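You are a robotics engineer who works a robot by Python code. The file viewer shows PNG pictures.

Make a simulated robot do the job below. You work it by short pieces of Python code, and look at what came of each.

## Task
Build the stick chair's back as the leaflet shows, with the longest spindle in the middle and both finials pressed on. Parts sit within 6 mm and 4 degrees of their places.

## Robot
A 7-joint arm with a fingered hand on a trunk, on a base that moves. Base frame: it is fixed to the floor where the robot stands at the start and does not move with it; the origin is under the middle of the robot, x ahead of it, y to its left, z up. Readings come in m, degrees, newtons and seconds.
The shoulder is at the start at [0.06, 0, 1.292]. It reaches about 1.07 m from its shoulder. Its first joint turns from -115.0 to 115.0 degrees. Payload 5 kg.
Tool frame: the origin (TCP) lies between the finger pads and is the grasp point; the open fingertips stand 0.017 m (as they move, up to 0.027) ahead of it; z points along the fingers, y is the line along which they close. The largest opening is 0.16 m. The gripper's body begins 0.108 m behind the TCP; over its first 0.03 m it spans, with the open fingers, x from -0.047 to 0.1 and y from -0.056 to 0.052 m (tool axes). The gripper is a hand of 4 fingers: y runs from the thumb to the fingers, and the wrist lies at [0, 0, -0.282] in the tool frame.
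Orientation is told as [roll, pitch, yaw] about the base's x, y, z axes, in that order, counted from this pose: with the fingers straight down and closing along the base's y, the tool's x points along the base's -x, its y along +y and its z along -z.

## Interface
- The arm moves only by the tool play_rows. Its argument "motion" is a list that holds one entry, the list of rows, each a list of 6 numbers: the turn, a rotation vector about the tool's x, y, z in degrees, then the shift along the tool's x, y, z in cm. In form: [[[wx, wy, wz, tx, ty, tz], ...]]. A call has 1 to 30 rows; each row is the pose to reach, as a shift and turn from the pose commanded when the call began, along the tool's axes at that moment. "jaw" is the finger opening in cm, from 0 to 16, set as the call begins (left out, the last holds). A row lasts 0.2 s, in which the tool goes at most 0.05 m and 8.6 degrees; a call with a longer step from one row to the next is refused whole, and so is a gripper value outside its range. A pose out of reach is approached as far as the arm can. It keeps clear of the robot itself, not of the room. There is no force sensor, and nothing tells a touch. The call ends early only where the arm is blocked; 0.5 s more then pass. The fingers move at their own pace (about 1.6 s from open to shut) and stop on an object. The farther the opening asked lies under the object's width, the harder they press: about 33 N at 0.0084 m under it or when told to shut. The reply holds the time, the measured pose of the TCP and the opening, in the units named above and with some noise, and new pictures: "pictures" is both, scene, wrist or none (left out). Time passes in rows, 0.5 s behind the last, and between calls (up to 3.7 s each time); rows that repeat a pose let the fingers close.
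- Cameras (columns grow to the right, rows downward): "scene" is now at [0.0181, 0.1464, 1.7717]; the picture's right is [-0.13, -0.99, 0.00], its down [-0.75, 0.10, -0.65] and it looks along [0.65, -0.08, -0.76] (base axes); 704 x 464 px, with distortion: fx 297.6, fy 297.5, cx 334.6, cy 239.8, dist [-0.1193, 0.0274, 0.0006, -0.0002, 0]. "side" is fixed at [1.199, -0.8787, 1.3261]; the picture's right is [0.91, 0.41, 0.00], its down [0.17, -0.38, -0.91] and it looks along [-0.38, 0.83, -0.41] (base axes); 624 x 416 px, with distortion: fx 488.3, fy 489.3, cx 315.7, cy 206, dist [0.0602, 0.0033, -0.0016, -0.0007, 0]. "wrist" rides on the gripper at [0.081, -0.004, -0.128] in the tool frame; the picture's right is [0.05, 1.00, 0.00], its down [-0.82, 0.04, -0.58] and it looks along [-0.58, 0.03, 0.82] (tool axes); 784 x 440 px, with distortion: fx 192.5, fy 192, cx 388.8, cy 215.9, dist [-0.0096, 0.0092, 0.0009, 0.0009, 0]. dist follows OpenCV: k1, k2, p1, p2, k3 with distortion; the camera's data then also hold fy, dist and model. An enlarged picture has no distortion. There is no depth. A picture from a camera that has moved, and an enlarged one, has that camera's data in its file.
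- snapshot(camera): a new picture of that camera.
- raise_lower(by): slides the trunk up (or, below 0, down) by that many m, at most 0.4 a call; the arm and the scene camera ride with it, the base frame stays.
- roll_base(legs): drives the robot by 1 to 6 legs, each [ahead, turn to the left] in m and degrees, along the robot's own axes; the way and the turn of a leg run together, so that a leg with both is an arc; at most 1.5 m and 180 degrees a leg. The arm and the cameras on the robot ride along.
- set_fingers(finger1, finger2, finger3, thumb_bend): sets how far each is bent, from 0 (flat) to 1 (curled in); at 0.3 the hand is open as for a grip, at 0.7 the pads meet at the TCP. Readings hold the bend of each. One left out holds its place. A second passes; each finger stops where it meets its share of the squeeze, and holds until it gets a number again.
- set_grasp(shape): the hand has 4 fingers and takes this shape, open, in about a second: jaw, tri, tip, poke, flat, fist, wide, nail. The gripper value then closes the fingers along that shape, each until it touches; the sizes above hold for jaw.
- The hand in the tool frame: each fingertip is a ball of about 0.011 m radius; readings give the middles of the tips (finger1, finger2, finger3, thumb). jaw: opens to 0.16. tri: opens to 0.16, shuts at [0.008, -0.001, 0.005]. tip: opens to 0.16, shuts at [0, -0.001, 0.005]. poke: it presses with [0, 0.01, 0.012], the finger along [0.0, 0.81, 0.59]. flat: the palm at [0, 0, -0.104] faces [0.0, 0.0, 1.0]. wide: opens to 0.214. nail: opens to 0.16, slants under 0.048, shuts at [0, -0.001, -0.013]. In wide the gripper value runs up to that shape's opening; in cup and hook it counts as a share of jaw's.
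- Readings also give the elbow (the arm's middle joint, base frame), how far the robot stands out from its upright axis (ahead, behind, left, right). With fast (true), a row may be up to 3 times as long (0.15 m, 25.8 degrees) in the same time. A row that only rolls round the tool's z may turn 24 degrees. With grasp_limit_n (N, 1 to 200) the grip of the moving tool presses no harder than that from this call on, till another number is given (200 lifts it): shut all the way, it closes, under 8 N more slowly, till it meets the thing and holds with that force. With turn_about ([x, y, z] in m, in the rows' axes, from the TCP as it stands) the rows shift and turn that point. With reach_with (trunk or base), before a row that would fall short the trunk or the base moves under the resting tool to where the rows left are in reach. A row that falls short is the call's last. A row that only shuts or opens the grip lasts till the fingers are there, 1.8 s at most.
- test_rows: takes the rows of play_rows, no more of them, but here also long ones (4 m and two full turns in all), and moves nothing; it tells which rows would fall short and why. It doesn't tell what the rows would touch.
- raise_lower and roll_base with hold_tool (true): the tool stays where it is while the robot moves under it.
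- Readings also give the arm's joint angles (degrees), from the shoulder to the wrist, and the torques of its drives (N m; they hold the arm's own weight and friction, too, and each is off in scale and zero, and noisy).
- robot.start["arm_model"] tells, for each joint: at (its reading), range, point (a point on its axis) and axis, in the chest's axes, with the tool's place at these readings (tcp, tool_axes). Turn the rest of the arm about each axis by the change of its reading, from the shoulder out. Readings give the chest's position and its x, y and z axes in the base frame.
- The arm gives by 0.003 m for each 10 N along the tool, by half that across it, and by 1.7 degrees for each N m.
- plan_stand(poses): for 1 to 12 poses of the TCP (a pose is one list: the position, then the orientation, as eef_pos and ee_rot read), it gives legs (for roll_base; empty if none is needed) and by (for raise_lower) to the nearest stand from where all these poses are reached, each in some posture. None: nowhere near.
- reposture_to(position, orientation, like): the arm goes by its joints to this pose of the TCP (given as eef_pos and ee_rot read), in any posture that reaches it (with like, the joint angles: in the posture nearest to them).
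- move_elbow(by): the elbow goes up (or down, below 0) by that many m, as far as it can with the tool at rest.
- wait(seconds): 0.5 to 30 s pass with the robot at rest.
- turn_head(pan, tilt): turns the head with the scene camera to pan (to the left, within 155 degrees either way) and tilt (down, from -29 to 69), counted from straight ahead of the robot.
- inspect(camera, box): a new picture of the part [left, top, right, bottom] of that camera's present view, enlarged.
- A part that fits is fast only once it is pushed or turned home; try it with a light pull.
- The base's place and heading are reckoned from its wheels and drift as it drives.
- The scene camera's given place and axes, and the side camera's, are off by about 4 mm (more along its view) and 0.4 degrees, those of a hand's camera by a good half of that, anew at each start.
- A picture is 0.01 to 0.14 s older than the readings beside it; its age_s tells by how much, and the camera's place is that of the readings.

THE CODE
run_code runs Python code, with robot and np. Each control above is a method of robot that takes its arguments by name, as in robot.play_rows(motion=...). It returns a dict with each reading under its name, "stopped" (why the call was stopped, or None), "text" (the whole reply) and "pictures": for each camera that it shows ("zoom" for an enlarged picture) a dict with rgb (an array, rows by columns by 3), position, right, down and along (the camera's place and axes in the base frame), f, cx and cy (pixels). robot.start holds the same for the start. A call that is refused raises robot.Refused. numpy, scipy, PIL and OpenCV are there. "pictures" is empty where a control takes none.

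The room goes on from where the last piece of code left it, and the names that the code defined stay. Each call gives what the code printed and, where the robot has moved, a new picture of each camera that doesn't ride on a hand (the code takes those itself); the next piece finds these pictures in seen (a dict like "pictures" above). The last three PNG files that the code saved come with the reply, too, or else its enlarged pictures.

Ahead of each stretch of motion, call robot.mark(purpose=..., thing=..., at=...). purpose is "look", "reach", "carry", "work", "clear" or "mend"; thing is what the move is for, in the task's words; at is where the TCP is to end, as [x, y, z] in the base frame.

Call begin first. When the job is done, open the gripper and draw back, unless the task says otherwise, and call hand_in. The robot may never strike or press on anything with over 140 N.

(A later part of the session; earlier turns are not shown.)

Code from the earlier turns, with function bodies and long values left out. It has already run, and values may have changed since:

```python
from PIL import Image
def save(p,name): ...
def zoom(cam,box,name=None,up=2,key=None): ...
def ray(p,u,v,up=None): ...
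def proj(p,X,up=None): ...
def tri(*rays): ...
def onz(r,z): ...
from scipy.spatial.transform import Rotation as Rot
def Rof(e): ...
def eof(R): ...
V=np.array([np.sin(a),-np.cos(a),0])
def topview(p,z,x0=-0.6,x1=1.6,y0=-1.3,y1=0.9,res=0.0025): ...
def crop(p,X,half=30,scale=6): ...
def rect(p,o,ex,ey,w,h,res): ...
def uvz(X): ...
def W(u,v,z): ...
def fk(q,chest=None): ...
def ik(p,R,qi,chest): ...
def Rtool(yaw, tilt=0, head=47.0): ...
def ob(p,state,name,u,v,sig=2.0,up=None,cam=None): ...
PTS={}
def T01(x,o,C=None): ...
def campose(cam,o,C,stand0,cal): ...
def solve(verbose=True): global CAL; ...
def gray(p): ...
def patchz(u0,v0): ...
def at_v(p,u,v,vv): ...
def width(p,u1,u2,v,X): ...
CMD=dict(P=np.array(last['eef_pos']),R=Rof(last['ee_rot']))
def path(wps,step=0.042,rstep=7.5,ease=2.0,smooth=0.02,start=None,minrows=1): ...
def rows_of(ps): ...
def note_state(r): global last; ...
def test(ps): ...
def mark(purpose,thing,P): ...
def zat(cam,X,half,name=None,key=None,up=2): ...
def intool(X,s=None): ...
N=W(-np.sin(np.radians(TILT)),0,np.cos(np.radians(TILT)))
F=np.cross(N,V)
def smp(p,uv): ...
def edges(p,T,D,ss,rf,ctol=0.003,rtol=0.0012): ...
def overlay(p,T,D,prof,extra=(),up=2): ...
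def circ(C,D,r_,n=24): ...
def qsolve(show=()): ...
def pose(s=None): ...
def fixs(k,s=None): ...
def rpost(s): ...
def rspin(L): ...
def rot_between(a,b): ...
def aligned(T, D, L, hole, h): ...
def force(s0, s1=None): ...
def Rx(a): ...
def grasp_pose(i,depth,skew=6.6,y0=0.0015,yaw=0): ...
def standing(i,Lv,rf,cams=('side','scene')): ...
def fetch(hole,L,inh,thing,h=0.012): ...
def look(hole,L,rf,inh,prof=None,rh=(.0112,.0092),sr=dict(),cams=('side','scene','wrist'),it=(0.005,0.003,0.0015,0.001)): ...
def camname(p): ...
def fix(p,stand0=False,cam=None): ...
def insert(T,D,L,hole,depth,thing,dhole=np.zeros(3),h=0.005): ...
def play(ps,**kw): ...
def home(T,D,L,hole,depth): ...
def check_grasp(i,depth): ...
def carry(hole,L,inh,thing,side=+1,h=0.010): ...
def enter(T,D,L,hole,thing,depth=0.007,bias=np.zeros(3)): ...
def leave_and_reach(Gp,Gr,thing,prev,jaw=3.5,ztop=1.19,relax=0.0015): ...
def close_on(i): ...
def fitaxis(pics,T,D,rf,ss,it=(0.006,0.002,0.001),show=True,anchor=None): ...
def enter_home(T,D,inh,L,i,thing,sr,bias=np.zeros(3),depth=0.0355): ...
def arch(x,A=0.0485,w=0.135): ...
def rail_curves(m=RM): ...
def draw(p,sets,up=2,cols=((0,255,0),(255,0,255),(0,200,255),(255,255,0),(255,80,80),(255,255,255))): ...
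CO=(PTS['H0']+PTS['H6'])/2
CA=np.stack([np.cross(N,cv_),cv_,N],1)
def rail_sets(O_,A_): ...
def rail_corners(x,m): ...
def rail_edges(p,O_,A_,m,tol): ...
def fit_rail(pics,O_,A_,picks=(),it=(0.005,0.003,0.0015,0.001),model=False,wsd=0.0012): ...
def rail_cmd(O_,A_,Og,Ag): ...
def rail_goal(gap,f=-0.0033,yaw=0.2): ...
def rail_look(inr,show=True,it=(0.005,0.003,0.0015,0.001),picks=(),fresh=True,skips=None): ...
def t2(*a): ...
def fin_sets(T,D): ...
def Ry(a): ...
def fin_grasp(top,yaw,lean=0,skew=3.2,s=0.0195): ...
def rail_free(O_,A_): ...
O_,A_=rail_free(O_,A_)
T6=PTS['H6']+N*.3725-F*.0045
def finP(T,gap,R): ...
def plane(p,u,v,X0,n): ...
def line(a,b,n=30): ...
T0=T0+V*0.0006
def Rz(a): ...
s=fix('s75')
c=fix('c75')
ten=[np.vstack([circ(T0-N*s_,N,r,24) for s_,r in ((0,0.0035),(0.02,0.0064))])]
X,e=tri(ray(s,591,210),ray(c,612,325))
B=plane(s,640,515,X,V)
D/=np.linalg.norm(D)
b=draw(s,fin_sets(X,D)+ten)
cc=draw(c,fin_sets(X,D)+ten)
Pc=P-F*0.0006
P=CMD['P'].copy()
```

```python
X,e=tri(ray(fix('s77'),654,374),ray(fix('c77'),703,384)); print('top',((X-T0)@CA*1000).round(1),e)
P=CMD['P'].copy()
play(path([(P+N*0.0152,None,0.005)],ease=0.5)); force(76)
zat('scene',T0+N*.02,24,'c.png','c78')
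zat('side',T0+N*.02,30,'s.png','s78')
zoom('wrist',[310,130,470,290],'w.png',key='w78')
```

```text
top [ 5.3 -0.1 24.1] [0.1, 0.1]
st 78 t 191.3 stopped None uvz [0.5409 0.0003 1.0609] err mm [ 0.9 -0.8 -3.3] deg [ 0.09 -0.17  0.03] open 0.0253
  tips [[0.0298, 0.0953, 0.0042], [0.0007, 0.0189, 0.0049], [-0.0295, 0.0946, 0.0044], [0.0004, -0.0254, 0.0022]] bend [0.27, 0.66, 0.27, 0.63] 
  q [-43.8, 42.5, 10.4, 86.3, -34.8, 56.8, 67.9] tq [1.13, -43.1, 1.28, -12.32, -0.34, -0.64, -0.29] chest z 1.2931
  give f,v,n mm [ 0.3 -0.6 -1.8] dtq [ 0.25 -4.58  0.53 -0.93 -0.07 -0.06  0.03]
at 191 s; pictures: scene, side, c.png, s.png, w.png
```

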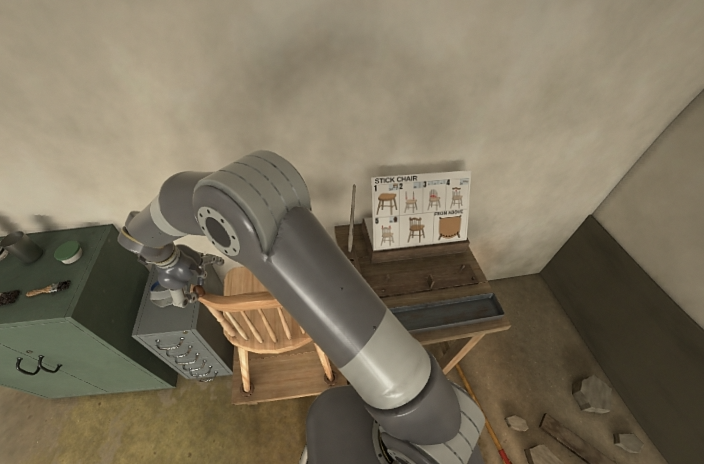

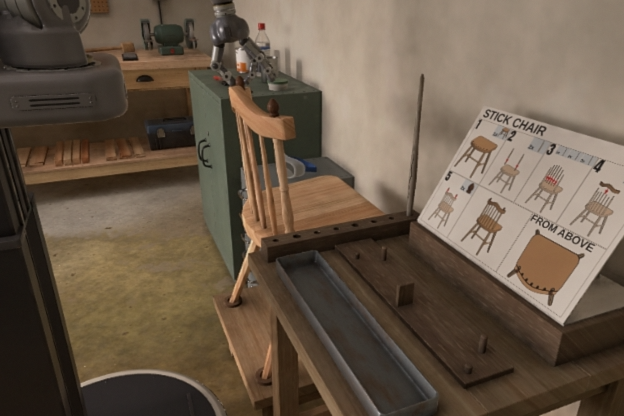

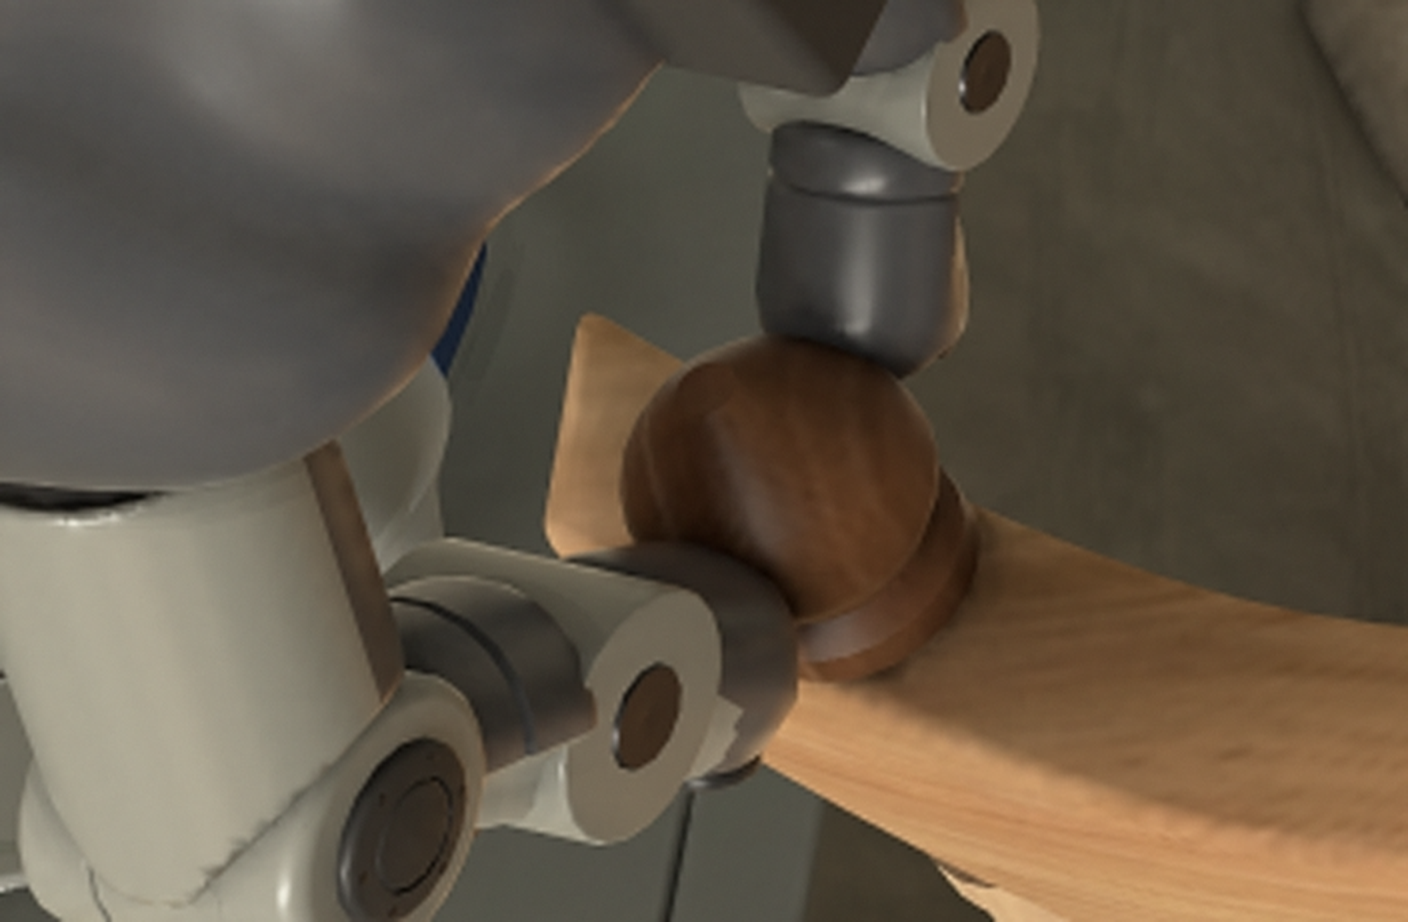

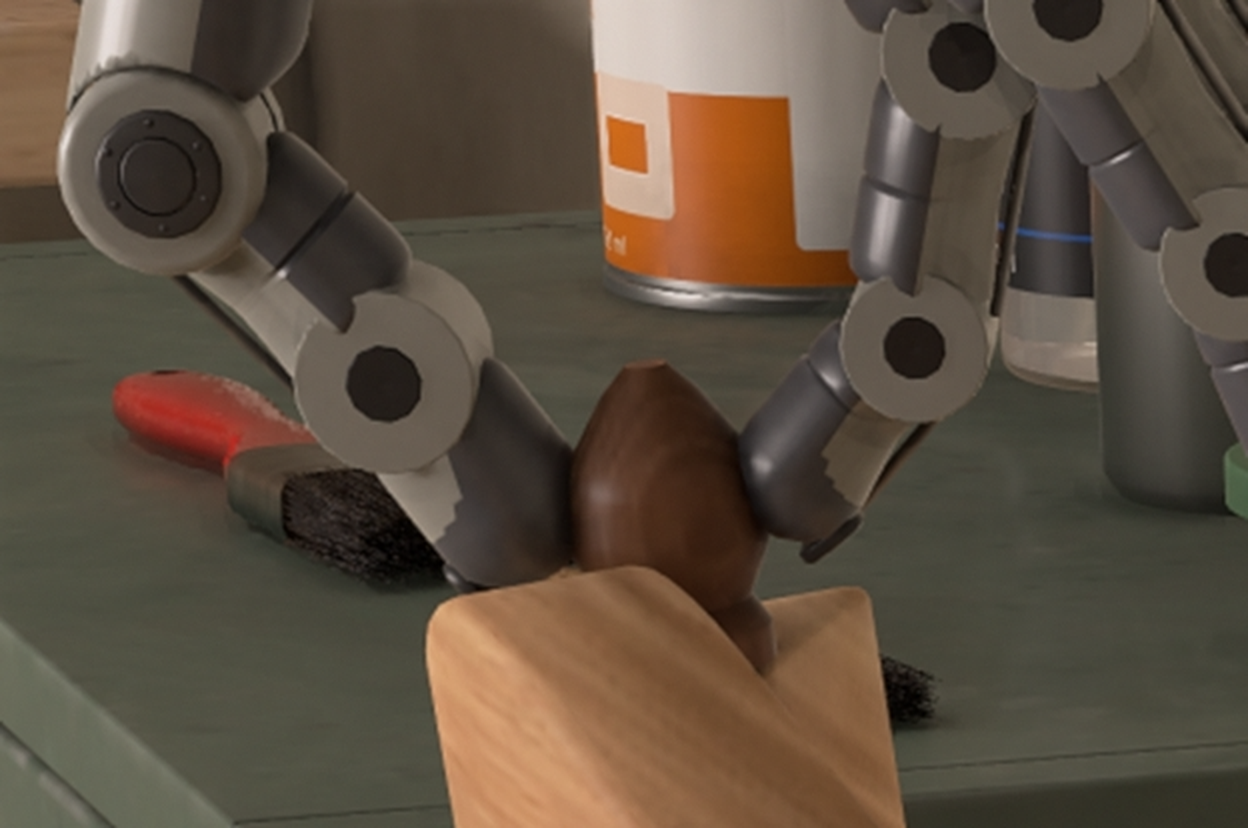

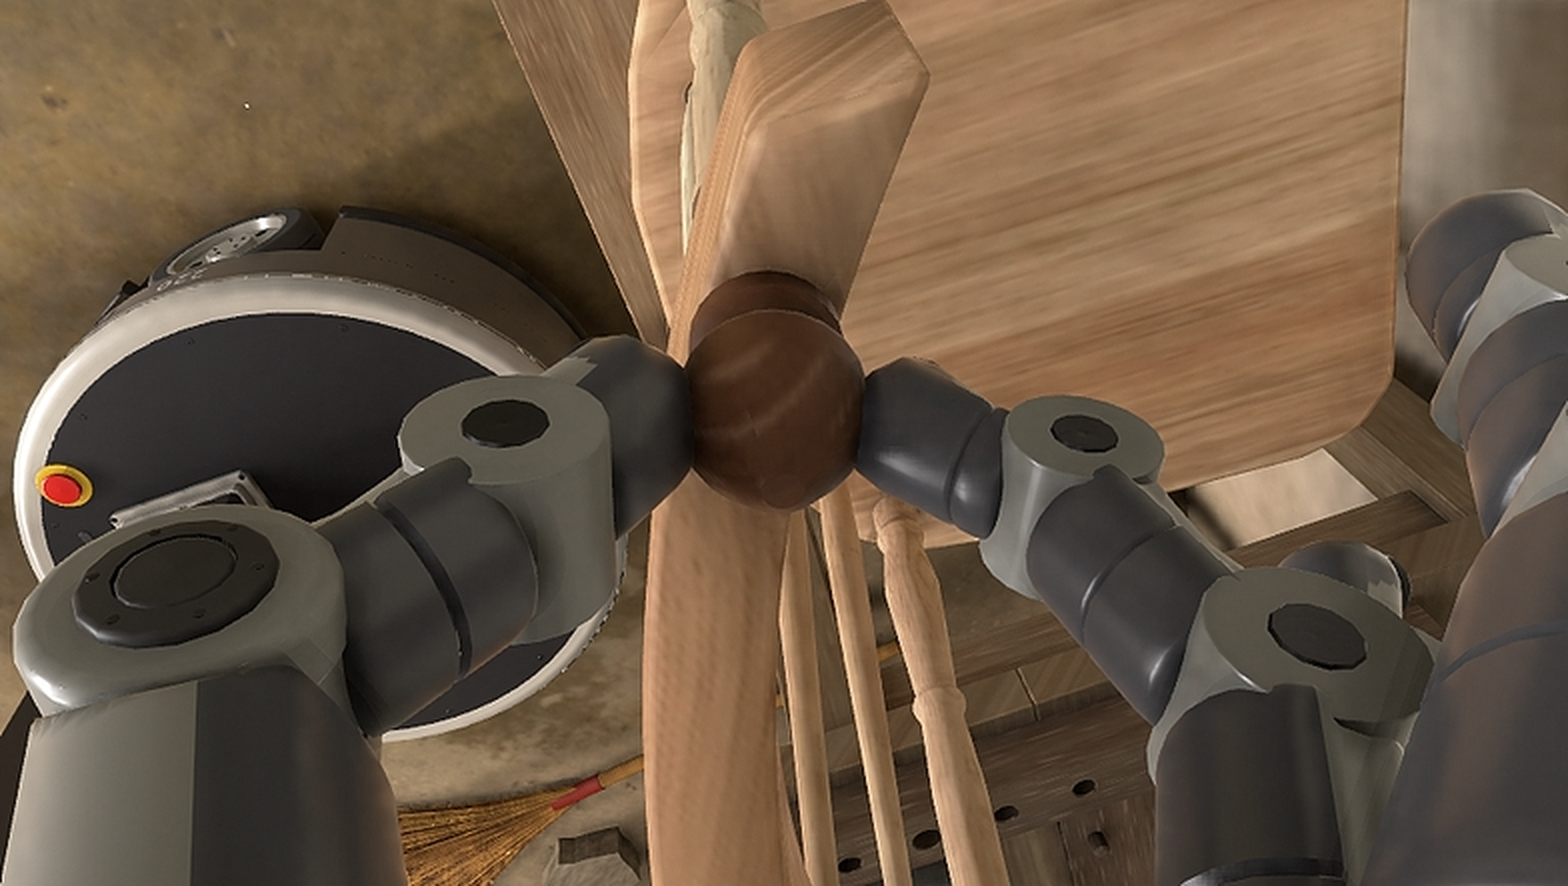

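```python
P=CMD['P'].copy(); R=CMD['R'].copy()
mark('work','second finial',P-N*0.006)
play(path([(P-N*0.006,None,0.004)],ease=0.5)); force(76)
P=CMD['P'].copy(); Pe=P+N*0.05+np.array([0,0,0.11])+V*0.02
mark('clear','second finial',Pe)
play([(P,R)],jaw=6.0)
play(path([(P+N*0.05,None,0.022),(Pe,None,0.035)],ease=2.0))
zoom('wrist',[200,80,600,400],'w.png',key='w81')
zoom('side',[170,70,350,260],'s.png',key='s81')
zoom('scene',[170,250,350,380],'c.png',key='c81')
```

```text
st 79 t 191.9 stopped None uvz [0.5408 0.0008 1.0583] err mm [ 0.2 -0.3  0.1] deg [ 0.15 -0.04 -0.07] open 0.0254
  tips [[0.0298, 0.0953, 0.0042], [0.0007, 0.0189, 0.0049], [-0.0295, 0.0946, 0.0044], [0.0004, -0.0254, 0.0022]] bend [0.27, 0.66, 0.27, 0.63] 
  q [-43.8, 42.8, 10.3, 86.3, -34.7, 56.4, 68.1] tq [1.56, -37.5, 0.39, -9.79, -0.26, -0.52, -0.31] chest z 1.2919
  give f,v,n mm [-0.  -0.1  1.7] dtq [ 0.68  1.02 -0.36  1.6   0.01  0.06  0.01]
st 80 t 193.4 stopped None uvz [0.5409 0.0006 1.058 ] err mm [ 0.3 -0.5 -0.2] deg [ 0.05 -0.07 -0.07] open 0.0601
  tips [[0.0296, 0.1224, -0.0133], [0.0005, 0.0413, 0.0066], [-0.03, 0.1247, -0.0136], [-0.0006, -0.0424, 0.004]] bend [0.03, 0.55, 0.03, 0.55] 
  q [-43.8, 42.9, 10.3, 86.3, -34.7, 56.2, 68.1] tq [1.36, -39.59, 1.06, -11.34, -0.24, -0.42, -0.38] chest z 1.2918
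st 81 t 195.4 stopped None uvz [0.5376 0.0199 1.2169] err mm [ 1.6 -1.2 -1.1] deg [ 0.24 -0.01  0.13] open 0.0601
  tips [[0.0295, 0.1253, -0.0148], [0.0005, 0.0413, 0.0066], [-0.03, 0.1247, -0.0136], [-0.0006, -0.0424, 0.004]] bend [0.01, 0.55, 0.02, 0.55] 
  q [-42.4, 30.0, 10.7, 82.9, -35.5, 74.9, 55.7] tq [1.25, -35.14, 0.75, -12.78, -0.32, -0.45, -0.36] chest z 1.2918
at 195 s; pictures: scene, side, w.png, s.png, c.png
```

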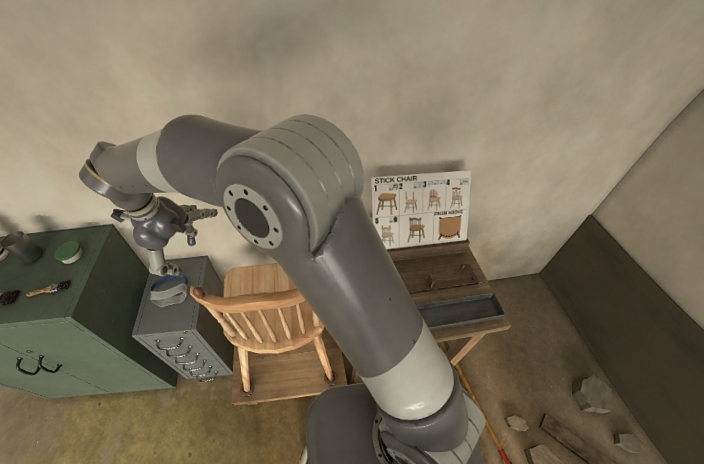

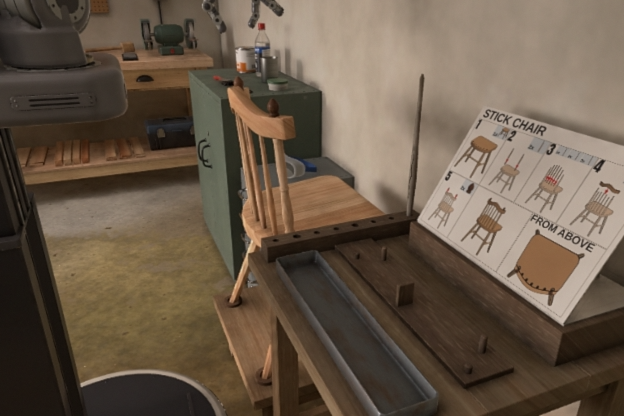

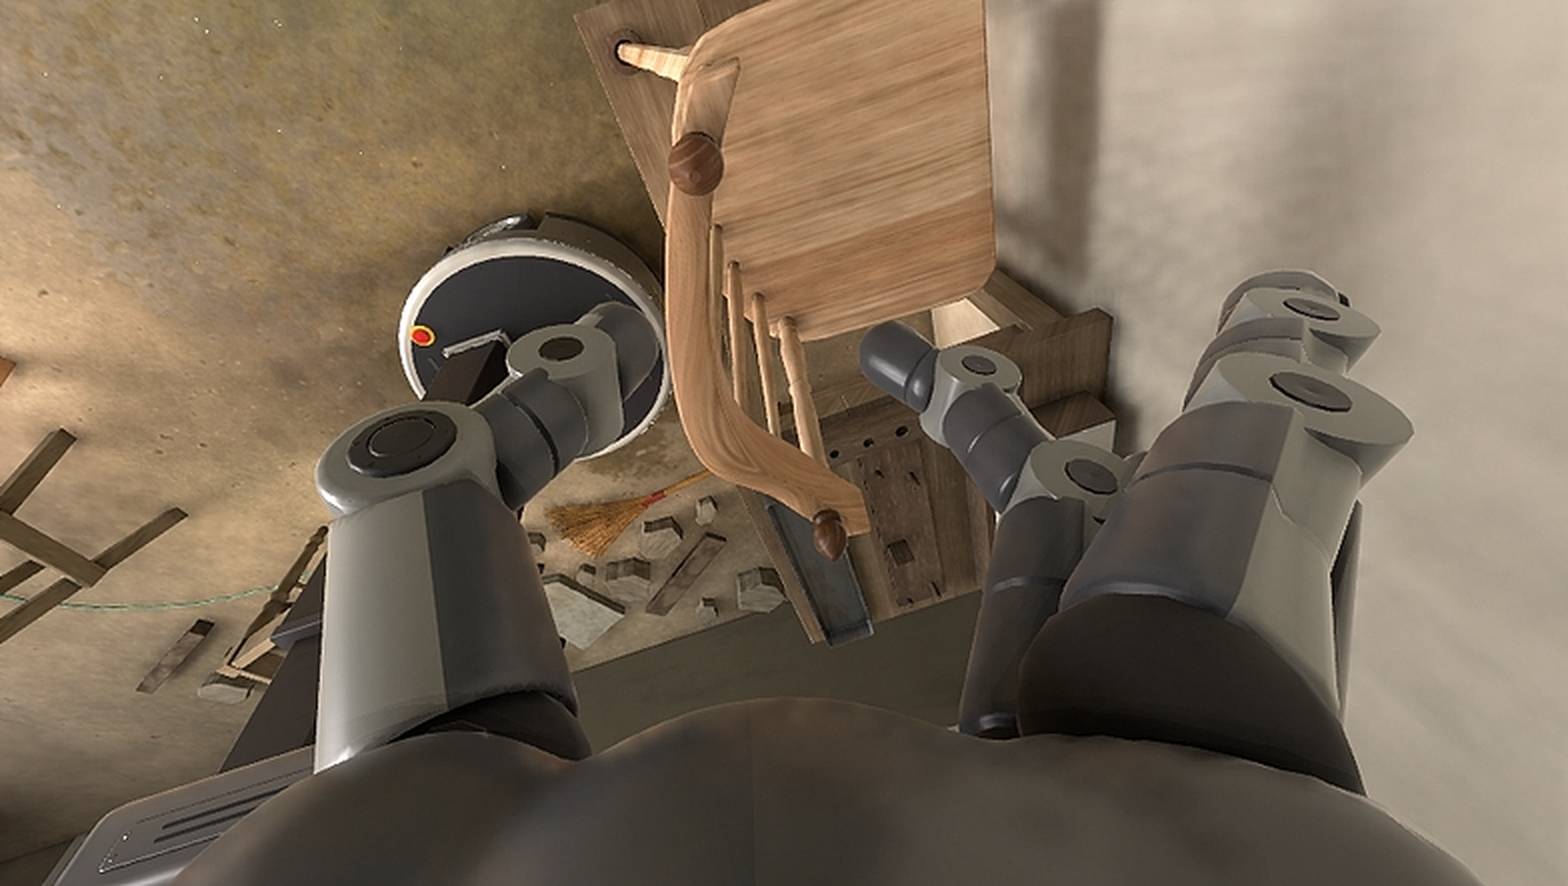

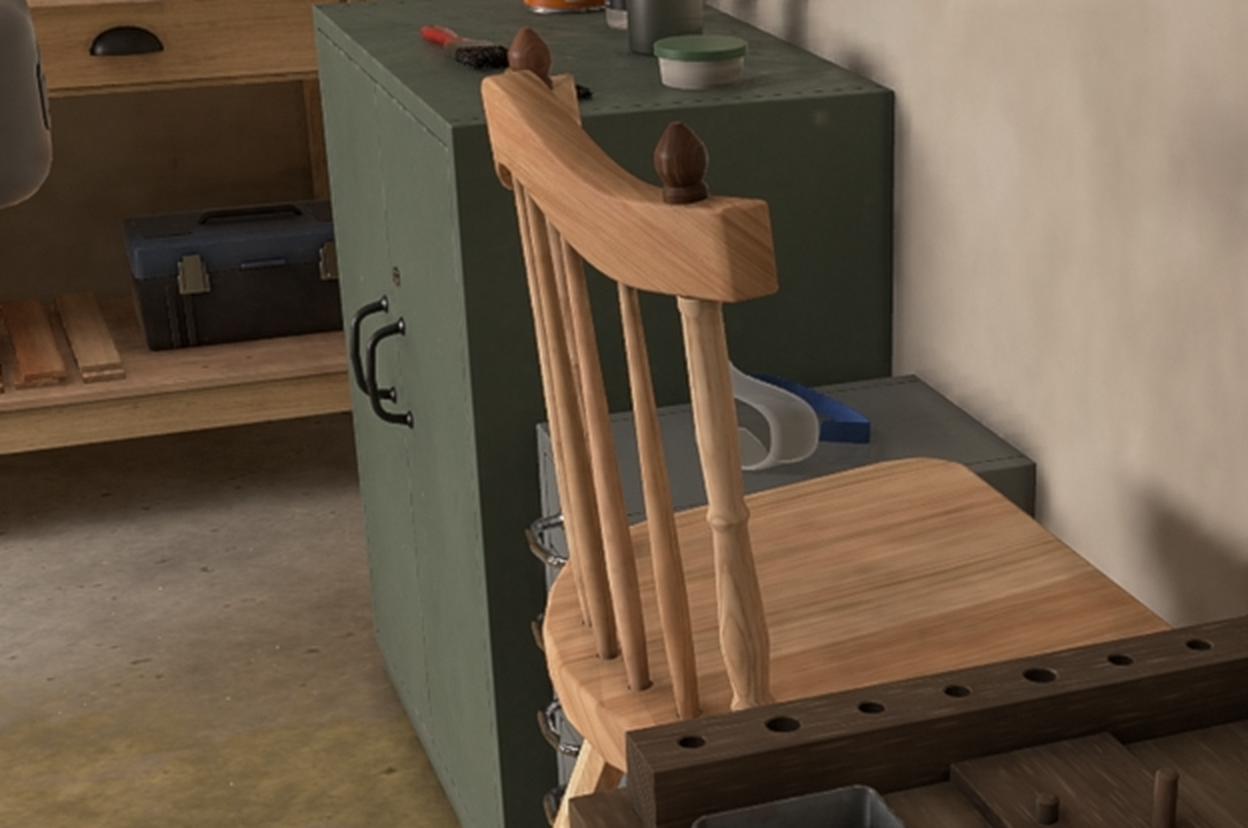

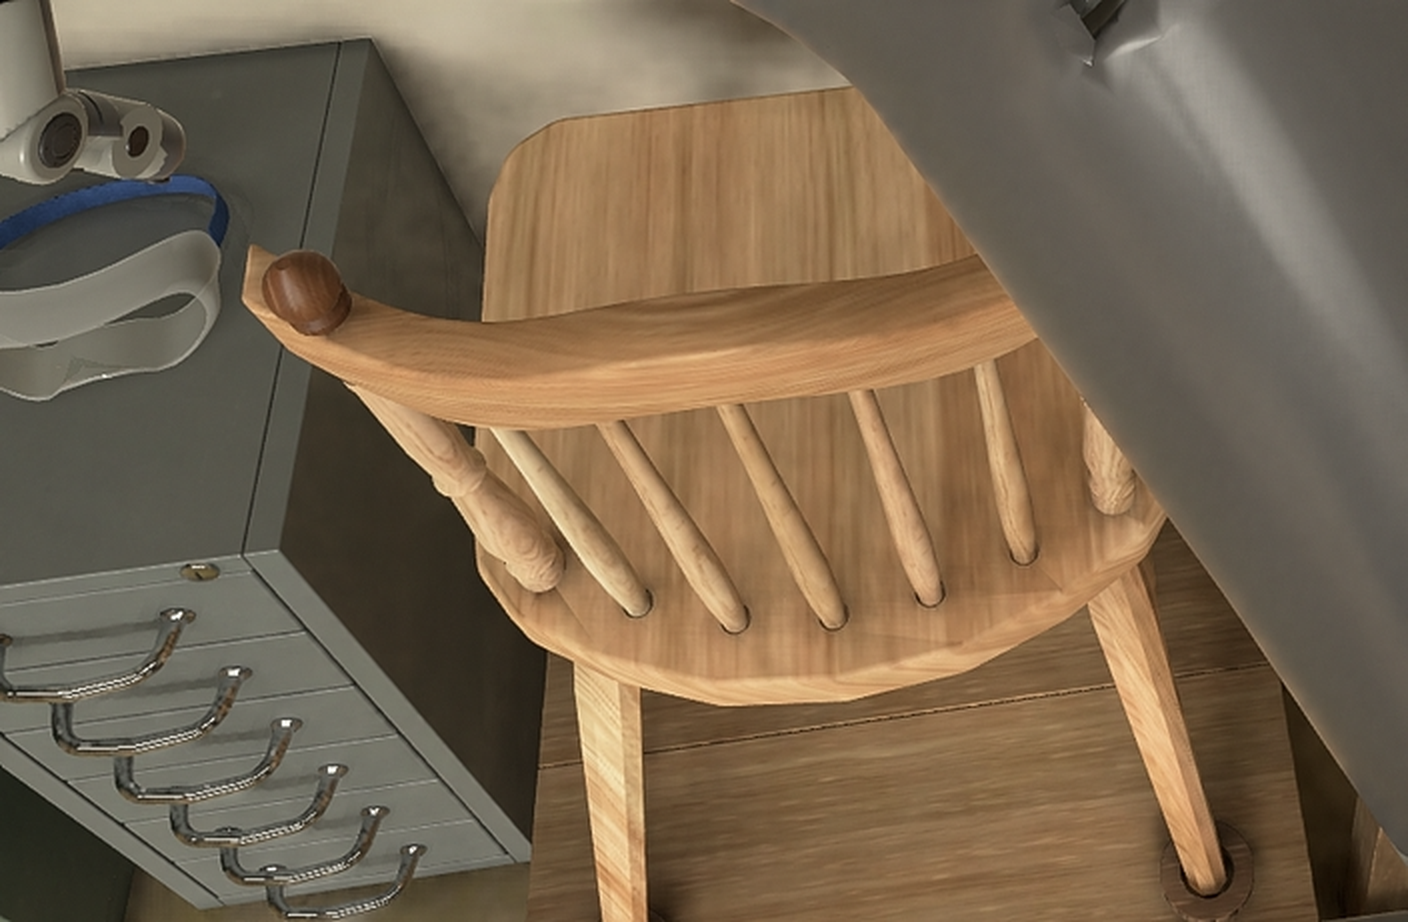

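```python
sa=fix(zat('side',T0+N*.02,30,None,'sF0')); sb=fix(zat('side',T6+N*.015,36,None,'sF6')); ca=fix(zat('scene',T0+N*.02,24,None,'cF0'))
ims=[]
for p,h in ((sa,'H0'),(ca,'H0'),(sb,'H6')):
    Tn=PTS[h]+N*(.3725+.0237)
    im=draw(p,fin_sets(Tn,-N)); u,v=proj(p,Tn-N*.02,2)[0].astype(int); ims.append(im[v-250:v+250,u-250:u+250]); print(u-250,v-250)
Image.fromarray(np.hstack(ims)).save('a.png')
try:
    pc=[fix(zat('side',O_-N*0.03-F*0.02,58)),fix(zat('scene',O_-V*0.12-F*.02-N*.02,42))]; pc[0]['skip']=[(-1,0)]
    O2,A2,m,pc=fit_rail(pc,O_,A_,it=(0.004,0.002,0.0015,0.001))
    print('rail rot f,v,n',np.degrees(Rot.from_matrix(A2@CA.T).as_rotvec()@CA).round(2),'origin',((O2-CO)@CA*1000).round(1))
except Exception as ex: print(repr(ex))
```

```text
419 266
523 232
410 237
  fit [('side', 86, 0.09, [0.0, 0.0, 0.0]), ('scene', 93, 0.07, [-0.0, -0.0, -0.0])]
rail rot f,v,n [-0.16  1.45 -0.04] origin [ -4.8   0.4 352.3]
at 195 s; pictures: a.png
```

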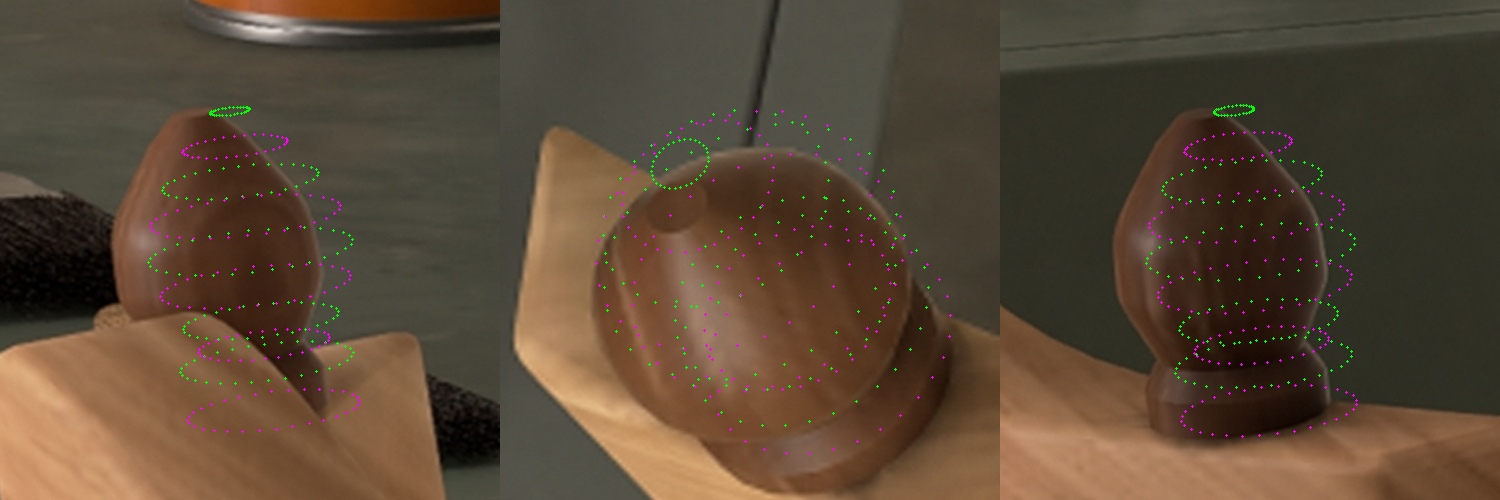

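Request:
hand_in()

```text
Handed in.
```

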